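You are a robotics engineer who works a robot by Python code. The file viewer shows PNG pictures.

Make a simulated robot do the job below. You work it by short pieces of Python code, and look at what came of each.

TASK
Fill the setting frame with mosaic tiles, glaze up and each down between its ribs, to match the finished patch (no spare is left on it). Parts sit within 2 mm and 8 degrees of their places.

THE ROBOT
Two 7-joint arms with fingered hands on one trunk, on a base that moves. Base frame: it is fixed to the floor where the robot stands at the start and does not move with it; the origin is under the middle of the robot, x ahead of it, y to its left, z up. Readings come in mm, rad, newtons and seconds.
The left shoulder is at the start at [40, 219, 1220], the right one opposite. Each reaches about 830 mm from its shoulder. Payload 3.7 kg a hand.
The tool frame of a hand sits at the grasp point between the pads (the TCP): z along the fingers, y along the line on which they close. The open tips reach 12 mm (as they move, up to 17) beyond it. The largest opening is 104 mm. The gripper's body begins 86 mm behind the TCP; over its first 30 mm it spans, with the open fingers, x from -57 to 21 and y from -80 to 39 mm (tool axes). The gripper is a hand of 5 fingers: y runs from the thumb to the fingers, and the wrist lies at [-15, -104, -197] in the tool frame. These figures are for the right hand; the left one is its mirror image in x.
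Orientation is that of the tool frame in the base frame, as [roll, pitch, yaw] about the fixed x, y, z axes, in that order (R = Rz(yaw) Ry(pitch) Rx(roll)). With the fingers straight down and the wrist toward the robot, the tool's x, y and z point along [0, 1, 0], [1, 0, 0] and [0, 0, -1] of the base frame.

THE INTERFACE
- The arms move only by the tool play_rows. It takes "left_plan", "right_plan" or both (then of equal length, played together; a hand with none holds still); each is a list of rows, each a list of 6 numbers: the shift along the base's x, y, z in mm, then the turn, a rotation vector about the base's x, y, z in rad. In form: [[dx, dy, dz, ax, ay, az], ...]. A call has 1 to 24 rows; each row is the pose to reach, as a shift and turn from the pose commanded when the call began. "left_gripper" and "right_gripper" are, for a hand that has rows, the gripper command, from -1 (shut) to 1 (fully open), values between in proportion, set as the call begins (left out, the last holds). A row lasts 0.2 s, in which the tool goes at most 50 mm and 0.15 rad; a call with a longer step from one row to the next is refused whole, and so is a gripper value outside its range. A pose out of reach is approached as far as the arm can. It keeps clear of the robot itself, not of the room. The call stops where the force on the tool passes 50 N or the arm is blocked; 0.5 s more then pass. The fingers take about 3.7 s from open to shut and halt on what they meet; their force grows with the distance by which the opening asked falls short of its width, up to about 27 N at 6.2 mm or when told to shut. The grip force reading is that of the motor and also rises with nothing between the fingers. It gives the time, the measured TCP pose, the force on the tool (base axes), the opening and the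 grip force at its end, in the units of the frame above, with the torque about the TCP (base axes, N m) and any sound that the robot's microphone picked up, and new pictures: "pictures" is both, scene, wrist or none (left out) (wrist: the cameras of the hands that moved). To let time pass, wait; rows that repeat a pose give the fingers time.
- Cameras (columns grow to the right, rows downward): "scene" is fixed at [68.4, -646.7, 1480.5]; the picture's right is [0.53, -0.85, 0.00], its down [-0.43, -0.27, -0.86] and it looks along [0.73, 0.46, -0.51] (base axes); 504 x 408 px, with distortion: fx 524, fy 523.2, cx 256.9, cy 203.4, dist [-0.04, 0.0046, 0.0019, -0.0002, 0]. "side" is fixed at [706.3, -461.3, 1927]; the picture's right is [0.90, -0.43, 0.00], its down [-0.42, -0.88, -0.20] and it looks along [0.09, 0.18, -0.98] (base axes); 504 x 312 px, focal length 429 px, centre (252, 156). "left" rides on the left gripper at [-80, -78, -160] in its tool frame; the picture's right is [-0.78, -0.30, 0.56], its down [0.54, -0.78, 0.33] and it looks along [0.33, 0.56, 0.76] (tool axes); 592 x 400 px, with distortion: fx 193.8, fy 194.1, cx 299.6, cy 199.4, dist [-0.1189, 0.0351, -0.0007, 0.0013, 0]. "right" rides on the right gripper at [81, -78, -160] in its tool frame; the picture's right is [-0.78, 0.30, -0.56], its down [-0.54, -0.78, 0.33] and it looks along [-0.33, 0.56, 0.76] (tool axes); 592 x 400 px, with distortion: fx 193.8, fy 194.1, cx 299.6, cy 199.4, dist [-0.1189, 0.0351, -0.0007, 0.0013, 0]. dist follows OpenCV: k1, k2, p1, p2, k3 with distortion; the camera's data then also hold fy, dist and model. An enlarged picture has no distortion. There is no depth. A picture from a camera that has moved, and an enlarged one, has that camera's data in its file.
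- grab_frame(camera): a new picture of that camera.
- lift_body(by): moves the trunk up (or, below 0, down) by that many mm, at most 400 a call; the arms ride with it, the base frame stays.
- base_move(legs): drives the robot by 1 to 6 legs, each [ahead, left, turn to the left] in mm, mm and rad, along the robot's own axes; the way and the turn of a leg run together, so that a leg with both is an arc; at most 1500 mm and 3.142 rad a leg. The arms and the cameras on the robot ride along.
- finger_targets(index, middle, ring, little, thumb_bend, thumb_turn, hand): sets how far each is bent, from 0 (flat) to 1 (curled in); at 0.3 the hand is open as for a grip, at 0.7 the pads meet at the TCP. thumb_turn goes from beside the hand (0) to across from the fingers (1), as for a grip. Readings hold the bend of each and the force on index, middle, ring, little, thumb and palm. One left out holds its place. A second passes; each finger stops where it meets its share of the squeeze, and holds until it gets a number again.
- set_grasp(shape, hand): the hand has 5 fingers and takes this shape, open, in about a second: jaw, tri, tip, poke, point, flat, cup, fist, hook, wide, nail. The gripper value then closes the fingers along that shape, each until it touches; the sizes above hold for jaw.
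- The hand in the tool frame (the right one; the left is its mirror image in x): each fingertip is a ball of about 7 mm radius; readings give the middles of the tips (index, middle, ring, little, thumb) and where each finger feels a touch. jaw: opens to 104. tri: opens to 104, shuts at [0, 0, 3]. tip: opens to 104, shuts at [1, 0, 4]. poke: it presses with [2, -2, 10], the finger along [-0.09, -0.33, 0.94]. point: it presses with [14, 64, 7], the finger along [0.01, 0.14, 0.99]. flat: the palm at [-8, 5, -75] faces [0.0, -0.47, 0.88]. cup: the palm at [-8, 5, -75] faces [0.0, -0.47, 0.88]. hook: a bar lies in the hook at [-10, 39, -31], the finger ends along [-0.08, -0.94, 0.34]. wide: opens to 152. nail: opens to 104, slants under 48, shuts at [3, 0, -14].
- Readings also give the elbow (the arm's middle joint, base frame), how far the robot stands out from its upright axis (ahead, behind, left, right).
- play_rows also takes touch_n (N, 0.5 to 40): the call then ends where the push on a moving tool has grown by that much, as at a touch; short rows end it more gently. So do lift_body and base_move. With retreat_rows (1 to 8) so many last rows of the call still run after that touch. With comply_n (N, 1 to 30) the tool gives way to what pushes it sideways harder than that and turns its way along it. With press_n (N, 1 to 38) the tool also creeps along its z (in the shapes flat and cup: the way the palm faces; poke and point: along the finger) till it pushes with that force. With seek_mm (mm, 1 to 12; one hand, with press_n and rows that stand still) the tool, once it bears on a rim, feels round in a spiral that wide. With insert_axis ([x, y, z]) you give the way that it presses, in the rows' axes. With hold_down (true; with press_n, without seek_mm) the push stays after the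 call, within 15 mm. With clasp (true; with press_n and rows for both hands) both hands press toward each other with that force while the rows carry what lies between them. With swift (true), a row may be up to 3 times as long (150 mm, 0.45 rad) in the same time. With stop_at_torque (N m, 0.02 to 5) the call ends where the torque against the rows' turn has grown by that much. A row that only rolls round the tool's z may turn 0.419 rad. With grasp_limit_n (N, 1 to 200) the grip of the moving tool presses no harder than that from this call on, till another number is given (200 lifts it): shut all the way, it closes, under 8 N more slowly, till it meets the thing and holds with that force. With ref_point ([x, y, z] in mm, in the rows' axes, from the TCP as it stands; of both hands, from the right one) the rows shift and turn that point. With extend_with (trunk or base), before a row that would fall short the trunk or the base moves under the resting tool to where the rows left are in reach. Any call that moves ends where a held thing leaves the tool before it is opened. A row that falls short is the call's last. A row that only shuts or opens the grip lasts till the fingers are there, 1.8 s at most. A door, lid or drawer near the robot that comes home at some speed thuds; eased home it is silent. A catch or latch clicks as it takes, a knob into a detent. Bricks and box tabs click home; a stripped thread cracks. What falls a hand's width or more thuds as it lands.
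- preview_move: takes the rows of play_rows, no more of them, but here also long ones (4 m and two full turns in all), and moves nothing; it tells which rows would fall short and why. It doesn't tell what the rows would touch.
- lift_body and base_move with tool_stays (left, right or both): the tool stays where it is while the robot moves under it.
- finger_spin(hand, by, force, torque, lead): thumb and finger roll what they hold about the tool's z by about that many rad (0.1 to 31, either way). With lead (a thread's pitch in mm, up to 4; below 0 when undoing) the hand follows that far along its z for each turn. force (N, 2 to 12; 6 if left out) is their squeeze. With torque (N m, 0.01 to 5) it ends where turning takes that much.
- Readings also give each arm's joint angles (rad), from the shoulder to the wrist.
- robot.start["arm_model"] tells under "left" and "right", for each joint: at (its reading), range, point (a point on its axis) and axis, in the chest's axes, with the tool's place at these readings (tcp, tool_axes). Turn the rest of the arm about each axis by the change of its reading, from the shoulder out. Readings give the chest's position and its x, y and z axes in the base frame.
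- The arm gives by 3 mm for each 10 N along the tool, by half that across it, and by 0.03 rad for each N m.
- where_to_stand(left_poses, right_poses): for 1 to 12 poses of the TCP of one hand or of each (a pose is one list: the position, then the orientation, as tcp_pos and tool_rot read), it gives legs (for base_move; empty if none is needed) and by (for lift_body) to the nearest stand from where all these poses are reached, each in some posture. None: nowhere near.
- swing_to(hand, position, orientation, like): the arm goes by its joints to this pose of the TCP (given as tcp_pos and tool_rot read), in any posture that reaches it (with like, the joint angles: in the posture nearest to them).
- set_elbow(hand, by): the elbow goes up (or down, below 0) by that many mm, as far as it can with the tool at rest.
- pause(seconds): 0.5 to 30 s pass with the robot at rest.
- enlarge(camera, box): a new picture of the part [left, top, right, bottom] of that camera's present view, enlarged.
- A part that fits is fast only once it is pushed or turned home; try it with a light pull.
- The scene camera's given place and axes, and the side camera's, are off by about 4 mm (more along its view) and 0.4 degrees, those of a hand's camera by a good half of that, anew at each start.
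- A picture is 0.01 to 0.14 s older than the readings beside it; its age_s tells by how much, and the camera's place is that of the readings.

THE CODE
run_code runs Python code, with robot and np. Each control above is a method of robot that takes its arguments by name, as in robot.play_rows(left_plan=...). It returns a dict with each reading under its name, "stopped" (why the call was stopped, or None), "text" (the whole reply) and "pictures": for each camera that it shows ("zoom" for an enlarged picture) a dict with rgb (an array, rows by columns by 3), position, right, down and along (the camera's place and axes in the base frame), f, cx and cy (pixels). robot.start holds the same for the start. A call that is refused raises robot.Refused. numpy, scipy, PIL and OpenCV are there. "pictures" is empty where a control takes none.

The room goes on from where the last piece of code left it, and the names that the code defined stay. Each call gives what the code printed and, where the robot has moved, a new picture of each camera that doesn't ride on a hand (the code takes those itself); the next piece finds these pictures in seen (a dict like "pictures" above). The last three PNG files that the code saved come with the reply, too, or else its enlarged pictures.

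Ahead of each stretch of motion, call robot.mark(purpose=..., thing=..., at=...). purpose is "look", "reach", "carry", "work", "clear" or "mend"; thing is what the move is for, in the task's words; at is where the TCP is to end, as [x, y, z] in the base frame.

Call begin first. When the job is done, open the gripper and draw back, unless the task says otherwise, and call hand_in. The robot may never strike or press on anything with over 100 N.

Request:
begin()

```text
The code runs in /workdir/runs/start0.
time: 0.0
left_tcp_pos: [506.8, -23.0, 1058.7]
left_tool_rot: [-3.137, -0.001, 1.572]
left_contact_force: [-0.4, -0.2, -0.3]
left_ft_torque: [0.0, 0.0, -0.02]
left_finger_gap: 103.8
left_grip_force: 0.1
left_shape: jaw
left_bend: [0.3, 0.3, 0.3, 0.3, 0.3, 0.97]
left_finger forces: [0.0, 0.0, 0.0, 0.1, 0.0, 0.0]
left_fingertips: [[-5.7, 58.5, 2.9], [11.0, 58.5, 3.7], [27.9, 60.4, -0.1], [42.2, 56.9, -19.0], [0.2, -59.1, 1.6]]
left_joint angles: [1.326, 0.194, -1.166, 1.73, 0.714, -1.803, 1.243]
left_elbow: [345.9, 264.2, 1149.2]
right_tcp_pos: [401.4, -398.0, 1087.8]
right_tool_rot: [-3.14, -0.003, 1.572]
right_contact_force: [0.7, -1.0, 0.0]
right_ft_torque: [-0.02, -0.02, -0.02]
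right_finger_gap: 104.0
right_grip_force: 0.1
right_shape: jaw
right_bend: [0.3, 0.3, 0.3, 0.3, 0.3, 0.97]
right_finger forces: [0.1, 0.1, 0.0, 0.1, 0.1, 0.0]
right_fingertips: [[6.0, 58.1, 2.5], [-10.4, 58.8, 3.5], [-27.3, 59.2, 0.2], [-43.0, 56.8, -19.3], [0.4, -59.4, 1.7]]
right_joint angles: [0.199, 1.211, 0.3, 2.152, 1.206, -1.607, 0.44]
right_elbow: [82.1, -518.7, 1118.5]
trunk travel left (down, up): [-457.0, 15.0]
robot x, y, heading: [2.3, -2.5, -0.002]
stands out: [583.0, 301.0, 322.0, 595.0]
chest position: [3.4, -1.8, 1219.7]
chest axes: [[1.0, 0.0, -0.0021], [0.0, 1.0, 0.002], [0.0021, -0.002, 1.0]]
at 0 s; pictures: scene, side
```

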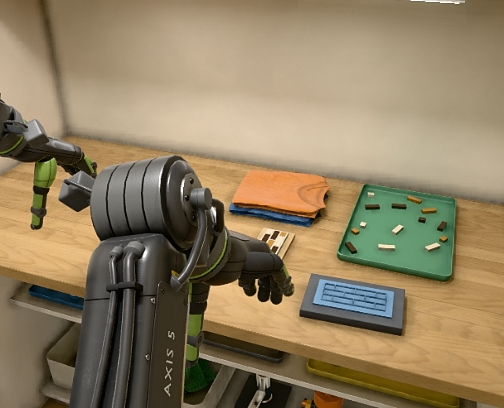

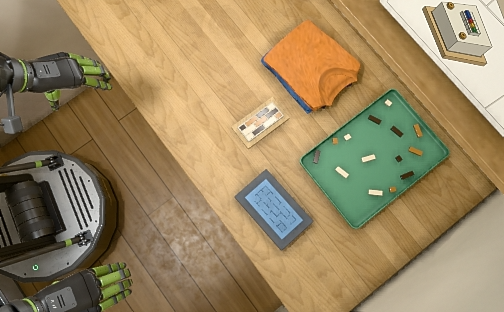

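```python
from PIL import Image
import cv2
print(robot.start.keys())
for k,v in robot.start['pictures'].items():
    print(k,{a:b for a,b in v.items() if a!='rgb'})
def save(p,name):
    Image.fromarray(np.asarray(p['rgb']).astype(np.uint8)).save(name)
Z={}
for n,b in dict(patch=[225,88,297,160],frame=[228,165,318,255],tray=[295,80,455,235]).items():
    r=robot.enlarge(camera='side',box=b)
    Z[n]=r['pictures']['zoom']
    print(r['text'],Z[n]['rgb'].shape,{a:b for a,b in Z[n].items() if a!='rgb'})
    save(Z[n],n+'.png')
```

```text
dict_keys(['stopped', 'text', 'time', 'left_tcp_pos', 'left_tool_rot', 'left_contact_force', 'left_ft_torque', 'left_finger_gap', 'left_grip_force', 'left_shape', 'left_bend', 'left_finger forces', 'left_fingertips', 'left_joint angles', 'left_elbow', 'right_tcp_pos', 'right_tool_rot', 'right_contact_force', 'right_ft_torque', 'right_finger_gap', 'right_grip_force', 'right_shape', 'right_bend', 'right_finger forces', 'right_fingertips', 'right_joint angles', 'right_elbow', 'trunk travel left (down, up)', 'robot x, y, heading', 'stands out', 'chest position', 'chest axes', 'pictures', 'arm_model'])
scene {'position': array([  68.4, -646.7, 1480.5]), 'right': array([ 0.5303, -0.8478,  0.    ]), 'down': array([-0.4305, -0.2693, -0.8615]), 'along': array([ 0.7304,  0.4569, -0.5077]), 'f': 524.0, 'cx': 256.9, 'cy': 203.4, 'fy': 523.2, 'dist': array([-0.04  ,  0.0046,  0.0019, -0.0002,  0.    ]), 'model': 'radial', 'age_s': 0.11}
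right {'position': array([ 324.3, -318. , 1247.2]), 'right': array([ 0.2977, -0.7767,  0.5549]), 'down': array([-0.7765, -0.5352, -0.3326]), 'along': array([ 0.5554, -0.3318, -0.7625]), 'f': 193.8, 'cx': 299.6, 'cy': 199.4, 'fy': 194.1, 'dist': array([-0.1189,  0.0351, -0.0007,  0.0013,  0.    ]), 'model': 'radial', 'age_s': 0.109}
left {'position': array([ 429.1, -103.2, 1217.4]), 'right': array([-0.2964, -0.776 , -0.5566]), 'down': array([-0.7773,  0.5348, -0.3315]), 'along': array([ 0.5549,  0.3344, -0.7617]), 'f': 193.8, 'cx': 299.6, 'cy': 199.4, 'fy': 194.1, 'dist': array([-0.1189,  0.0351, -0.0007,  0.0013,  0.    ]), 'model': 'radial', 'age_s': 0.09}
side {'position': array([ 706.3, -461.3, 1927. ]), 'right': array([ 0.9014, -0.4331,  0.    ]), 'down': array([-0.4244, -0.8833, -0.1994]), 'along': array([ 0.0863,  0.1797, -0.9799]), 'f': 428.6, 'cx': 252.0, 'cy': 156.0, 'age_s': 0.113}
4.33 times; it has an f, cx and cy of its own (312, 504, 3) {'position': array([ 706.3, -461.3, 1927. ]), 'right': array([ 0.9014, -0.4331,  0.    ]), 'down': array([-0.4244, -0.8833, -0.1994]), 'along': array([ 0.0863,  0.1797, -0.9799]), 'f': 1857.3, 'cx': 213.0, 'cy': 294.7, 'age_s': 0.113}
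3.47 times; it has an f, cx and cy of its own (312, 504, 3) {'position': array([ 706.3, -461.3, 1927. ]), 'right': array([ 0.9014, -0.4331,  0.    ]), 'down': array([-0.4244, -0.8833, -0.1994]), 'along': array([ 0.0863,  0.1797, -0.9799]), 'f': 1485.8, 'cx': 179.2, 'cy': -31.2, 'age_s': 0.113}
2.01 times; it has an f, cx and cy of its own (312, 504, 3) {'position': array([ 706.3, -461.3, 1927. ]), 'right': array([ 0.9014, -0.4331,  0.    ]), 'down': array([-0.4244, -0.8833, -0.1994]), 'along': array([ 0.0863,  0.1797, -0.9799]), 'f': 862.7, 'cx': 4.4, 'cy': 153.0, 'age_s': 0.113}
at 0 s; pictures: patch.png, frame.png, tray.png
```

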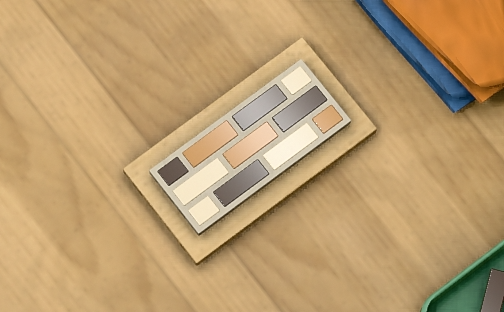

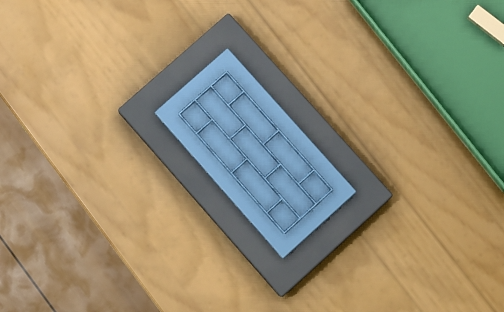

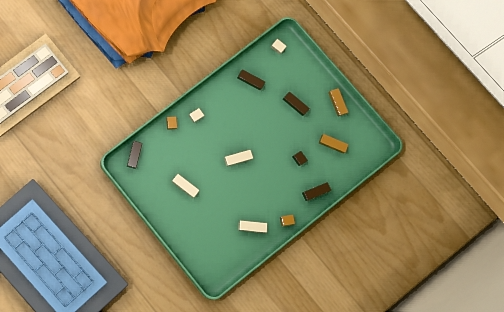

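```python
def mosaic(cam, box, k=6):
    # stitched enlargement, undistorted; returns a picture dict
    base=robot.grab_frame(camera=cam)['pictures'][cam]
    H,W=base['rgb'].shape[:2]
    bw,bh=W/k,H/k
    l,t,r_,b=box
    nx=int(np.ceil((r_-l)/(bw*0.85)));ny=int(np.ceil((b-t)/(bh*0.85)))
    zs=[]
    xs=np.linspace(l,max(l,r_-bw),nx) if nx>1 else [ (l+r_-bw)/2 ]
    ys=np.linspace(t,max(t,b-bh),ny) if ny>1 else [ (t+b-bh)/2 ]
    for y in ys:
        for x in xs:
            x0=int(np.clip(round(x),0,W-bw));y0=int(np.clip(round(y),0,H-bh))
            zs.append(robot.enlarge(camera=cam,box=[x0,y0,int(x0+bw),int(y0+bh)])['pictures']['zoom'])
    f=base['f']*k
    x0=min((0-z['cx'])/z['f'] for z in zs);x1=max((z['rgb'].shape[1]-z['cx'])/z['f'] for z in zs)
    y0=min((0-z['cy'])/z['f'] for z in zs);y1=max((z['rgb'].shape[0]-z['cy'])/z['f'] for z in zs)
    OW=int((x1-x0)*f);OH=int((y1-y0)*f);cx=-x0*f;cy=-y0*f
    acc=np.zeros((OH,OW,3));w=np.zeros((OH,OW,1))
    for z in zs:
        s=f/z['f'];M=np.array([[s,0,cx-s*z['cx']],[0,s,cy-s*z['cy']]])
        h_,w_=z['rgb'].shape[:2]
        ww=np.minimum.outer(np.minimum(np.arange(h_),np.arange(h_)[::-1]),np.minimum(np.arange(w_),np.arange(w_)[::-1])).astype(np.float32)+0.01
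        im=cv2.warpAffine(z['rgb'].astype(np.float32),M,(OW,OH),flags=cv2.INTER_CUBIC,borderMode=cv2.BORDER_REPLICATE)
        m=cv2.warpAffine(ww,M,(OW,OH))[...,None]
        acc+=im*m;w+=m
    out={a:zs[0][a] for a in ('position','right','down','along')}
    out.update(rgb=np.clip(acc/np.maximum(w,1e-6),0,255).astype(np.uint8),f=f,cx=cx,cy=cy)
    return out
S_tray=mosaic('side',[295,80,455,235]);save(S_tray,'tray.png')
S_fp=mosaic('side',[225,88,320,255]);save(S_fp,'fp.png')
C_all=mosaic('scene',[245,175,465,345]);save(C_all,'sc.png')
print(S_tray['rgb'].shape,S_fp['rgb'].shape,C_all['rgb'].shape)
```

```text
(930, 960, 3) (1002, 570, 3) (1031, 1331, 3)
at 0 s; pictures: tray.png, fp.png, sc.png
```

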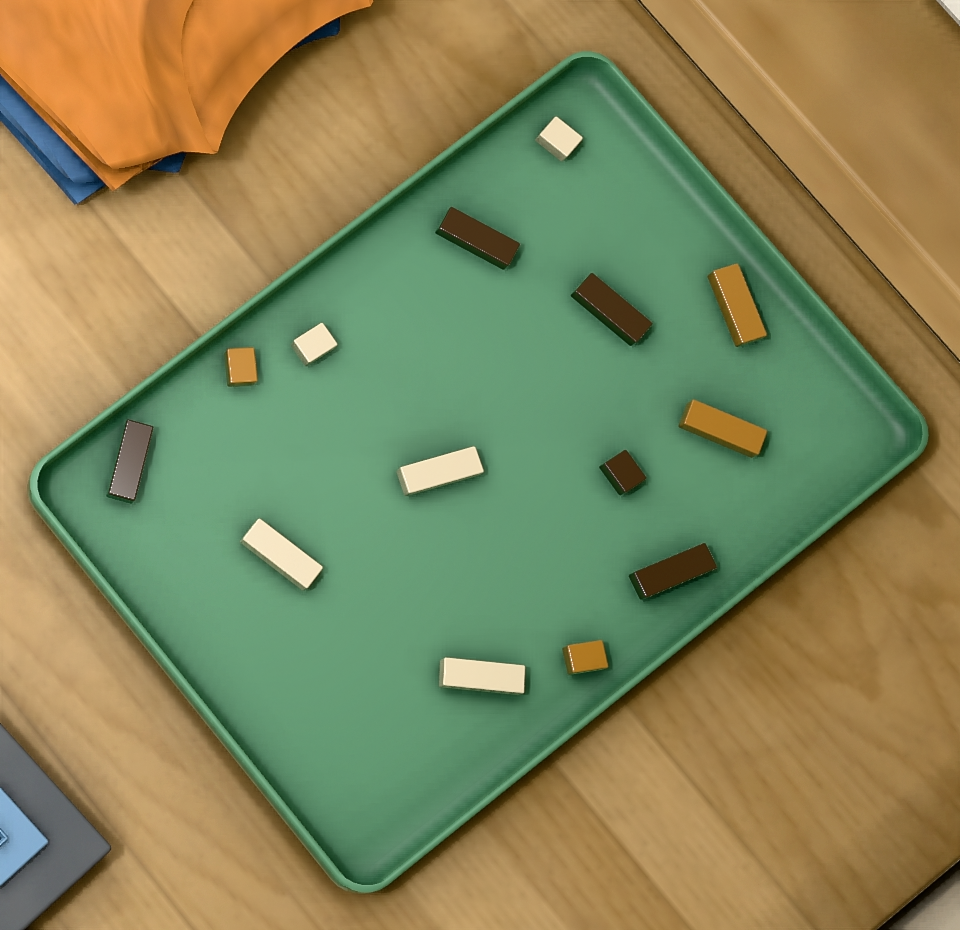

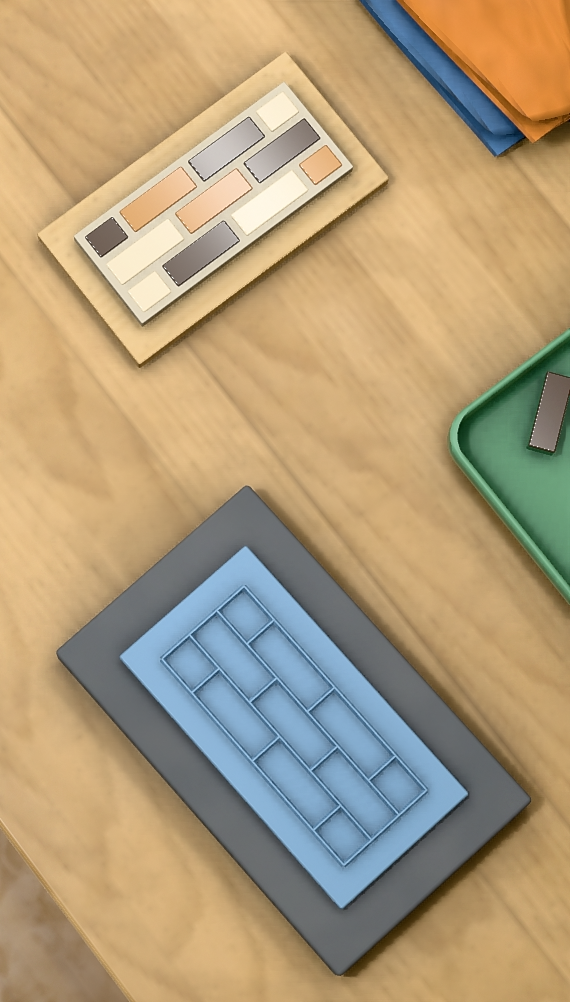

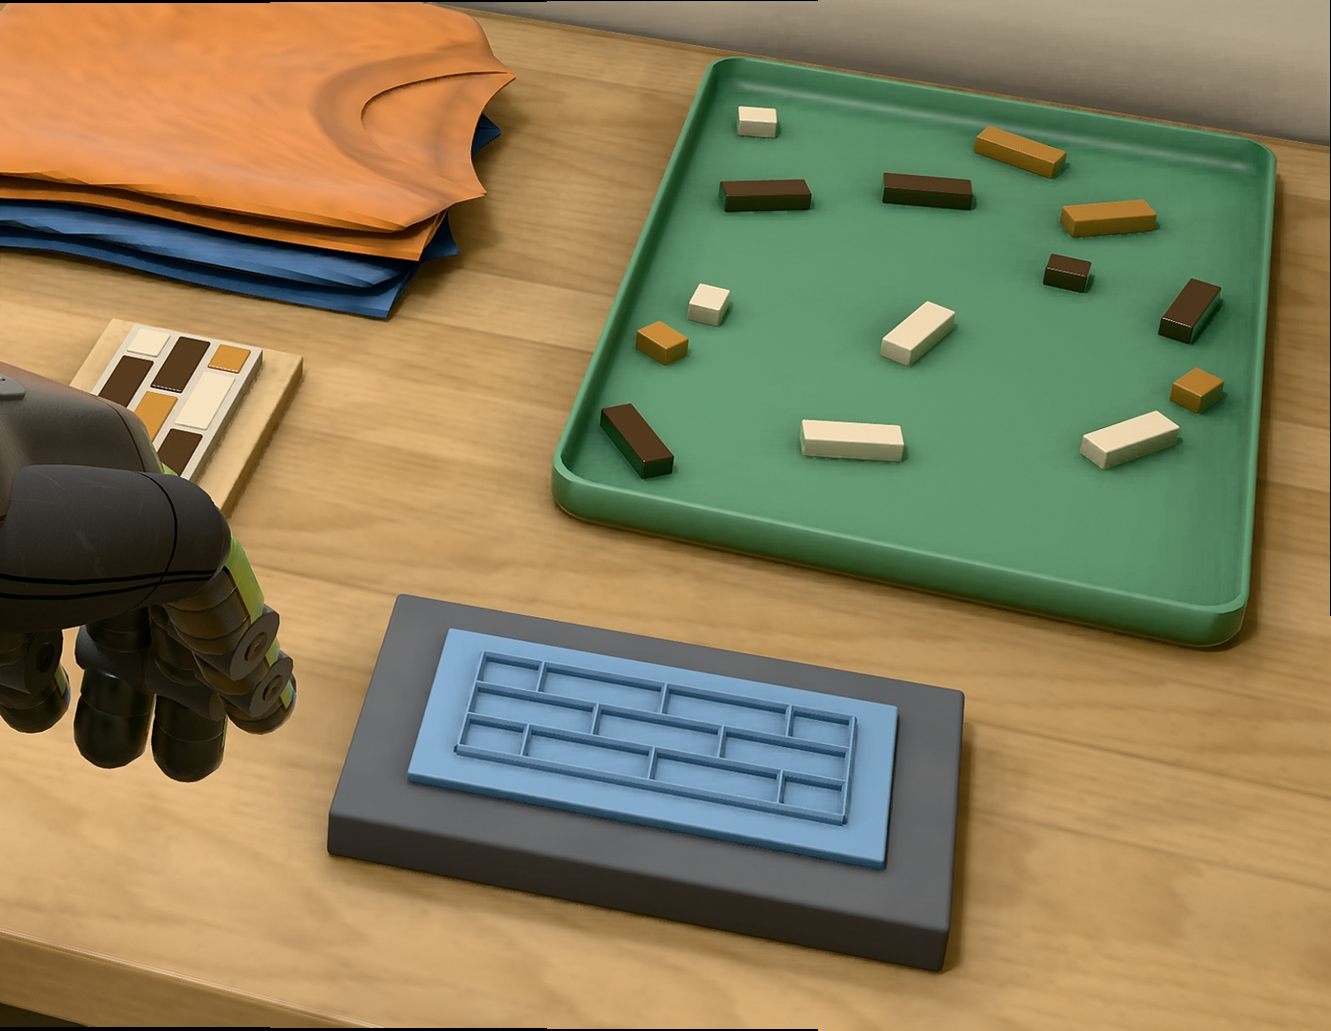

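```python
np.set_printoptions(precision=2,suppress=True,linewidth=160)
from scipy.spatial.transform import Rotation as Rot
from scipy.optimize import least_squares
def ray(p,u,v):
    d=np.array(p['along'])+np.array(p['right'])*(u-p['cx'])/p['f']+np.array(p['down'])*(v-p['cy'])/p.get('fy',p['f'])
    return np.array(p['position'],float),d/np.linalg.norm(d)
def onz(p,u,v,z):
    o,d=ray(p,u,v);return o+d*(z-o[2])/d[2]
def proj(p,X):
    X=np.asarray(X,float)-p['position']
    z=X@p['along']
    return np.stack([p['cx']+p['f']*(X@p['right'])/z,p['cy']+p.get('fy',p['f'])*(X@p['down'])/z],-1)
def tri(*obs):
    A=np.zeros((3,3));b=np.zeros(3);rs=[ray(*o) for o in obs]
    for o,d in rs:
        M=np.eye(3)-np.outer(d,d);A+=M;b+=M@o
    X=np.linalg.solve(A,b)
    return X,[ (np.eye(3)-np.outer(d,d))@(X-o) for o,d in rs]
pairs=[('blue',S_fp,(246,546),(449,628)),('blue',S_fp,(468,793),(897,706)),('blue',S_fp,(342,908),(884,862)),('blue',S_fp,(120,657),(408,774)),
('grey',S_fp,(247,485),(398,594)),('grey',S_fp,(531,798),(964,691)),('grey',S_fp,(339,975),(946,930)),('grey',S_fp,(56,654),(329,813)),
('rib',S_fp,(245,585),(483,651)),('rib',S_fp,(428,790),(855,716)),('rib',S_fp,(344,865),(844,819)),('rib',S_fp,(161,660),(456,746)),
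('patchb',S_fp,(286,52),(111,319)),('patchb',S_fp,(388,177),(302,356)),('patch',S_fp,(353,167),(262,349)),('ptile',S_fp,(321,164),(229,357)),('ptile',S_fp,(277,111),(148,341)),
('t',S_tray,(561,136),(757,114)),('t',S_tray,(316,341),(710,296)),('t',S_tray,(242,365),(662,335)),('t',S_tray,(131,459),(637,432)),('t',S_tray,(283,553),(852,432)),
('t',S_tray,(484,675),(1130,431)),('t',S_tray,(588,656),(1197,382)),('t',S_tray,(626,470),(1068,265)),('t',S_tray,(740,303),(1021,145))]
for n,p,a,b in pairs:
    X,e=tri((p,*a),(C_all,*b));print(n,X,e[0]*2)
```

```text
blue [ 807.3  -329.8   842.79] [-1.55  4.32  0.37]
blue [ 845.38 -464.15  843.62] [-0.82  3.06 -0.12]
blue [ 777.17 -483.89  842.62] [-0.64  2.41 -0.1 ]
blue [ 738.73 -349.45  841.87] [-1.36  3.77  0.34]
grey [ 819.68 -305.6   838.19] [-1.65  4.46  0.46]
grey [ 868.93 -477.84  839.09] [-0.58  2.25 -0.12]
grey [ 764.16 -507.59  838.59] [-0.71  2.8  -0.16]
grey [ 714.79 -335.81  837.98] [-1.67  4.44  0.49]
rib [ 799.44 -345.13  845.5 ] [-1.36  3.9   0.29]
rib [ 830.54 -455.72  846.47] [-0.9   3.26 -0.09]
rib [ 785.49 -468.45  845.36] [-0.71  2.59 -0.07]
rib [ 753.54 -358.25  846.  ] [-1.49  4.23  0.33]
patchb [ 922.38 -133.9   829.04] [-2.79  6.24  1.29]
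patchb [ 937.67 -206.69  829.69] [-1.98  4.92  0.71]
patch [ 924.14 -197.32  837.06] [-2.24  5.44  0.85]
ptile [ 911.86 -190.25  837.99] [-2.23  5.33  0.89]
ptile [ 905.07 -159.88  838.08] [-2.38  5.45  1.06]
t [1193.06 -284.8   834.16] [-1.84  5.87  0.11]
t [1050.66 -321.05  833.76] [-1.45  4.57  0.12]
t [1016.39 -316.27  833.47] [-1.66  5.08  0.19]
t [ 953.53 -332.84  833.22] [-1.42  4.35  0.18]
t [ 993.44 -397.9   833.76] [-1.26  4.42 -0.08]
t [1045.81 -481.6   834.28] [-1.    4.31 -0.4 ]
t [1089.75 -493.59  834.27] [-1.    4.52 -0.49]
t [1144.41 -429.95  834.14] [-1.18  4.75 -0.35]
t [1226.43 -386.14  834.04] [-1.41  5.43 -0.31]
at 0 s; pictures: none, as the robot has not moved
```

```python
side0=robot.start['pictures']['side']
for uv in [(57,0),(170,157),(283,311)]: print(onz(side0,*uv,822))
print(onz(S_fp,0,822,822),onz(S_fp,130,1000,822))
print(onz(C_all,0,932,822),onz(C_all,420,1020,822))
import pprint;pprint.pprint(robot.start['arm_model']['right'])
R0=robot.grab_frame(camera='right')['pictures']['right'];L0=robot.grab_frame(camera='left')['pictures']['left']
def up(p,k,name):
    Image.fromarray(cv2.resize(np.asarray(p['rgb']).astype(np.uint8),None,fx=k,fy=k,interpolation=cv2.INTER_CUBIC)).save(name)
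up(R0,2,'r.png');up(L0,2,'l.png')
S_all=mosaic('side',[0,0,504,312],k=3);save(S_all,'sall.png')
```

```text
[500.07 389.07 822.  ]
[ 608.07 -167.68  822.  ]
[ 704.22 -640.98  822.  ]
[ 663.93 -390.57  822.  ] [ 681.94 -480.96  822.  ]
[ 634.01 -268.03  822.  ] [ 667.92 -387.94  822.  ]
{'at': [0.19914, 1.21108, 0.29985, 2.15147, 1.20655, -1.6078, 0.44017],
 'axis': [[0.0, -1.0, 0.002],
          [-0.9798, -0.0004, -0.2],
          [0.0704, -0.9367, -0.3431],
          [-0.4682, -0.3347, 0.8178],
          [0.6978, 0.4277, 0.5746],
          [0.3397, -0.9038, 0.2601],
          [0.6043, -0.0022, -0.7968]],
 'point': [[37.4, -148.2, 1.0],
           [37.4, -216.7, 1.1],
           [44.1, -305.9, -31.6],
           [77.4, -515.9, -98.5],
           [153.6, -492.6, -45.3],
           [292.6, -407.5, 69.1],
           [325.8, -407.6, 25.3]],
 'range': [[-1.15192, 2.96706],
           [-0.40143, 2.56563],
           [-2.56563, 2.56563],
           [0.03491, 2.51327],
           [-2.86234, 2.86234],
           [-2.00713, 2.00713],
           [-3.00197, 3.00197]],
 'slides': [False, False, False, False, False, False, False],
 'tcp': [397.6, -393.0, -127.9],
 'tool_axes': [[-0.0002, 1.0, -0.0029],
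               [1.0, 0.0002, 0.0031],
               [0.0031, -0.0029, -1.0]]}
at 0 s; pictures: r.png, l.png, sall.png
```

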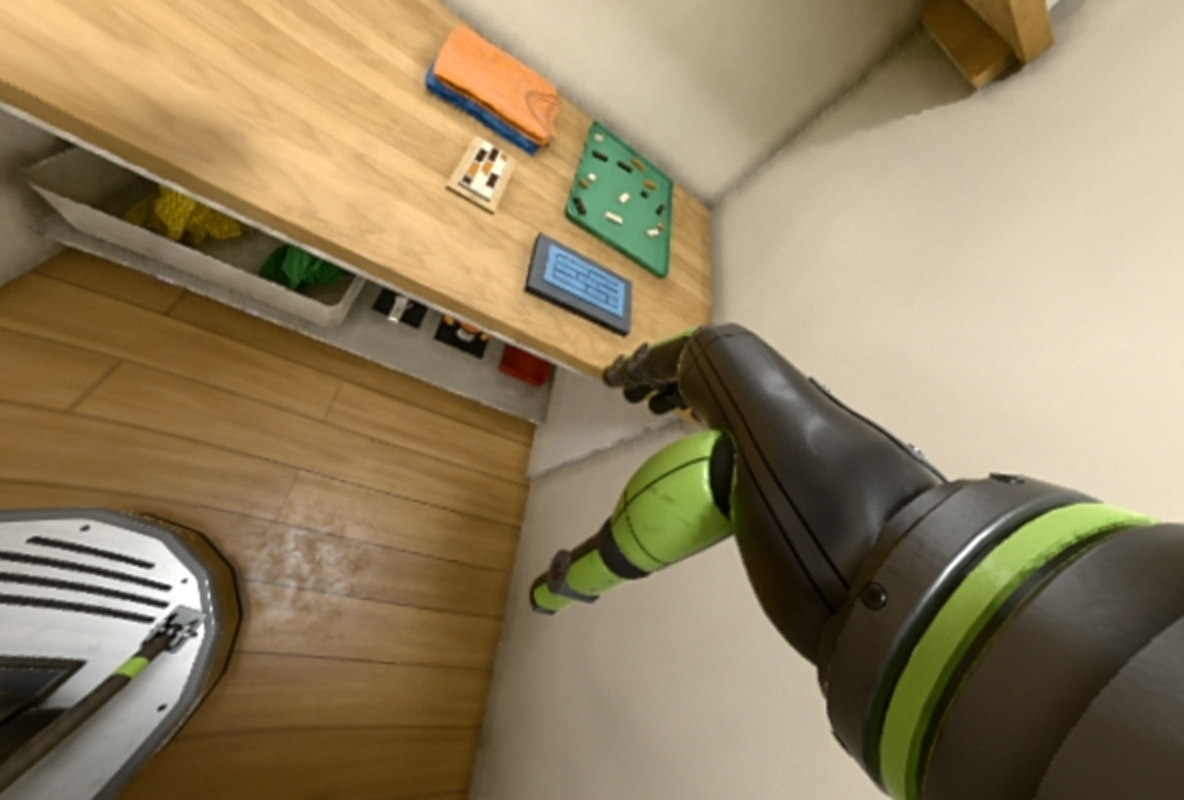

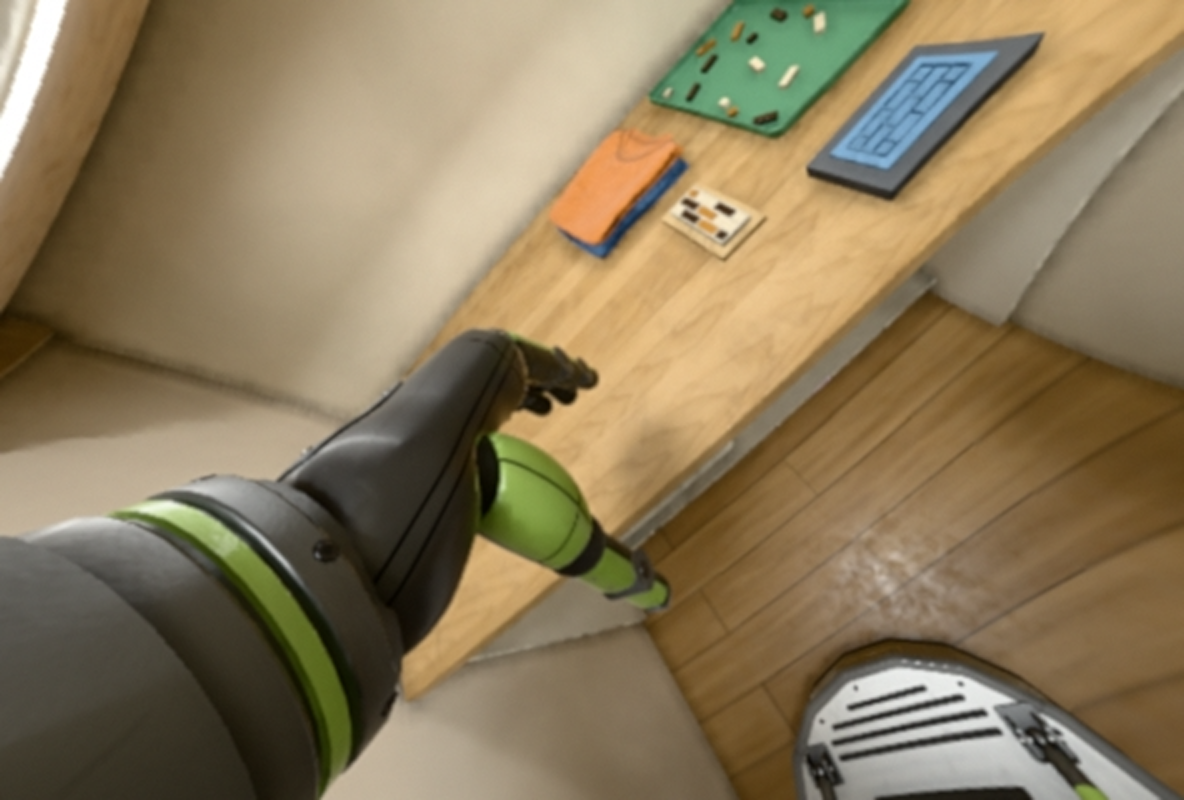

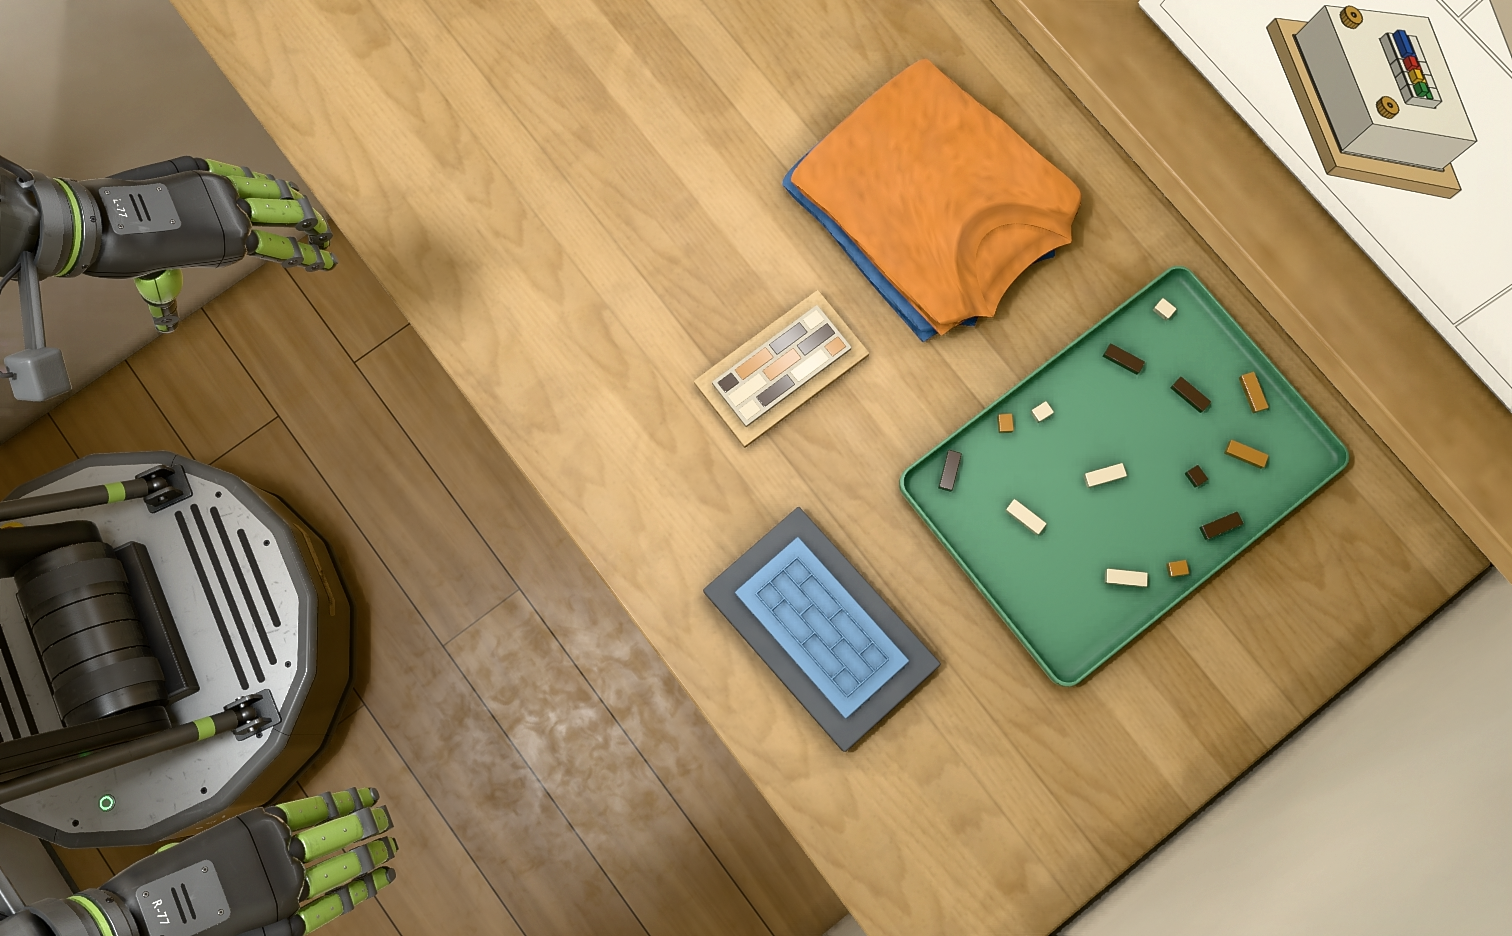

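```python
a=mosaic('right',[250,140,380,320],k=6);save(a,'a.png')
b=mosaic('scene',[0,120,330,408],k=4);save(b,'b.png')
c=mosaic('left',[240,150,350,320],k=6);save(c,'c.png')
```

```text
at 0 s; pictures: a.png, b.png, c.png
```

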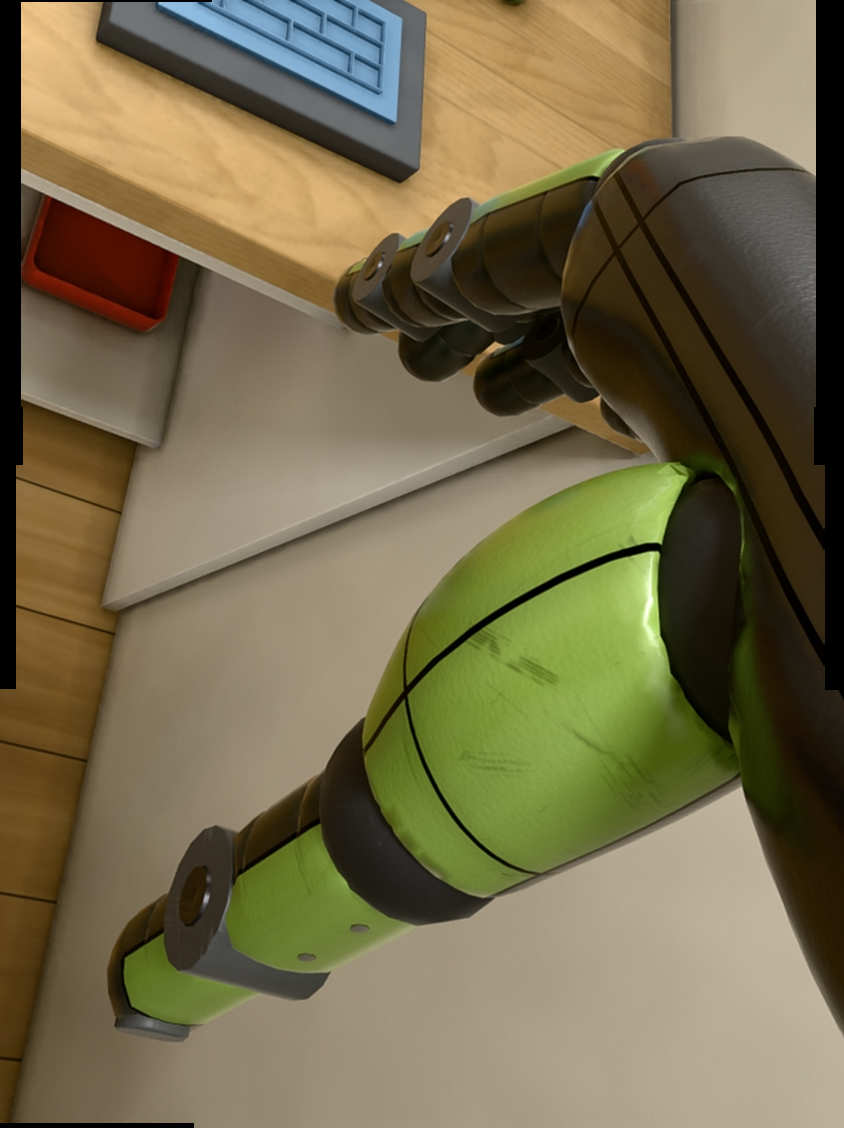

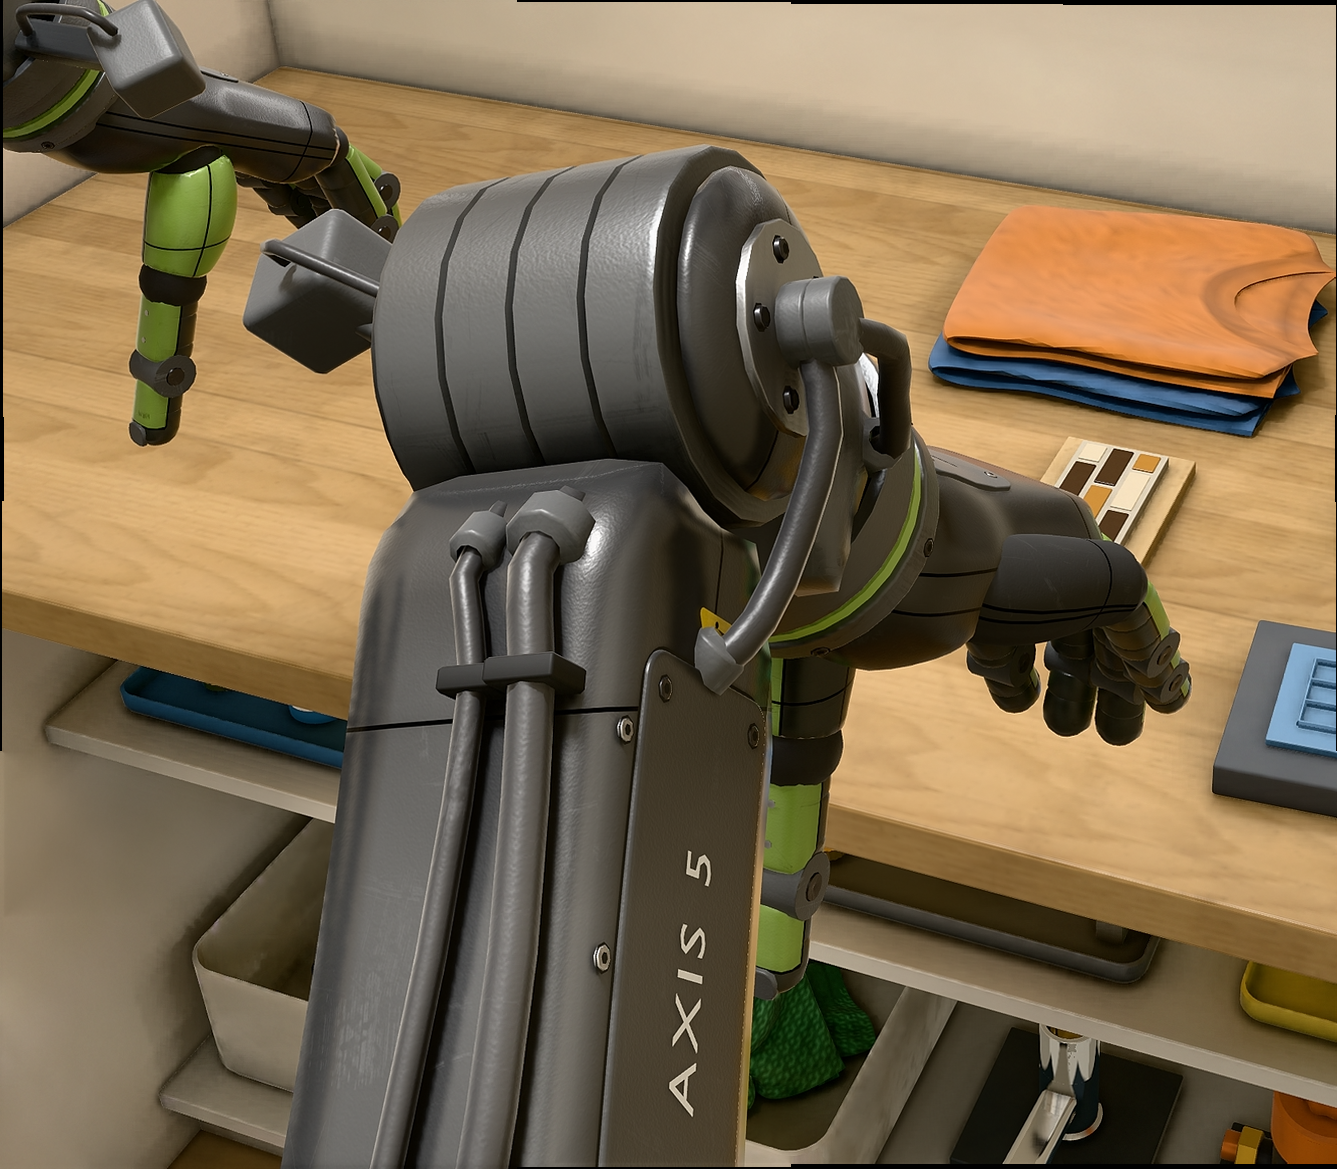

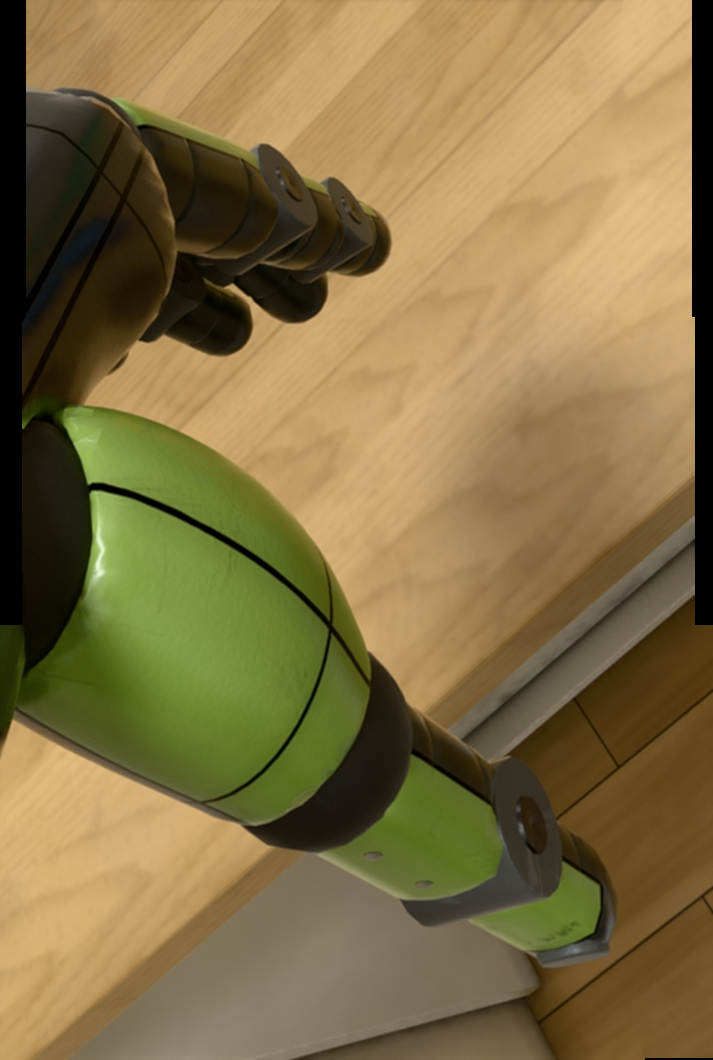

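```python
from scipy.ndimage import map_coordinates, gaussian_filter
TC={'A':('cs',[(557,116),(583,136),(565,156),(540,136)]),'B':('dl',[(450,207),(521,243),(508,266),(438,230)]),
'C':('dl',[(592,273),(651,322),(636,342),(576,293)]),'D':('ol',[(738,264),(767,335),(742,343),(713,271)]),
'E':('ol',[(693,400),(768,431),(759,455),(684,424)]),'F':('ds',[(627,450),(645,476),(623,491),(604,464)]),
'G':('dl',[(635,571),(707,544),(718,567),(647,596)]),'H':('os',[(570,644),(603,640),(608,667),(574,672)]),
'I':('cl',[(445,658),(525,666),(525,693),(444,686)]),'J':('cl',[(401,467),(475,447),(484,470),(409,492)]),
'K':('cl',[(260,519),(322,567),(307,588),(244,540)]),'L':('dl',[(153,425),(134,499),(109,493),(128,420)]),
'M':('os',[(254,348),(257,381),(230,382),(228,348)]),'N':('cs',[(337,343),(311,361),(295,341),(320,323)])}
T0={}
for k,(ty,cs) in TC.items():
    P=np.array([onz(S_tray,*c,834) for c in cs]);c=P.mean(0)
    a=(P[1]-P[0]+P[2]-P[3])/2;b=(P[2]-P[1]+P[3]-P[0])/2
    ang=(np.degrees(np.arctan2(a[1],a[0]))+90)%180-90
    T0[k]=np.array([c[0],c[1],np.radians(ang)])
    print(k,ty,c,round(np.linalg.norm(a),1),round(np.linalg.norm(b),1),round(ang,1))
def crop(p,box,k):
    l,t,r,b=[int(x) for x in box]
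    M=np.array([[k,0,-l*k],[0,k,-t*k]],float)
    q=dict(p);q['rgb']=cv2.warpAffine(np.asarray(p['rgb']).astype(np.uint8),M,(int((r-l)*k),int((b-t)*k)),flags=cv2.INTER_CUBIC)
    q['f']=p['f']*k;q['cx']=(p['cx']-l)*k;q['cy']=(p['cy']-t)*k
    if 'fy' in p:q['fy']=p['fy']*k
    return q
save(crop(C_all,[780,290,980,480],5),'a.png');save(crop(C_all,[430,620,900,860],3),'b.png');save(crop(S_fp,[140,560,450,890],3.5),'c.png')
```

```text
A cs [1194.13 -287.76  834.  ] 14.2 12.5 -66.6
B dl [1138.72 -312.65  834.  ] 34.4 12.2 -54.3
C dl [1176.25 -366.58  834.  ] 33.2 11.7 -67.7
D ol [1227.18 -388.89  834.  ] 34.0 11.7 81.8
E ol [1193.62 -434.71  834.  ] 34.4 11.7 -49.3
F ds [1144.58 -432.17  834.  ] 13.7 12.0 -84.0
G dl [1143.23 -479.77  834.  ] 33.9 11.2 -4.6
H os [1090.78 -495.9   834.  ] 14.6 11.9 -18.0
I cl [1046.59 -484.17  834.  ] 34.3 11.8 -31.0
J cl [1073.59 -397.45  834.  ] 34.1 11.0 -9.9
K cl [ 994.   -400.33  834.  ] 33.4 11.6 -64.5
L dl [ 954.02 -335.17  834.  ] 33.8 11.0 48.5
M os [1017.19 -318.84  834.  ] 15.1 11.6 66.3
N cs [1050.98 -323.72  834.  ] 14.1 11.3 9.5
at 0 s; pictures: a.png, b.png, c.png
```

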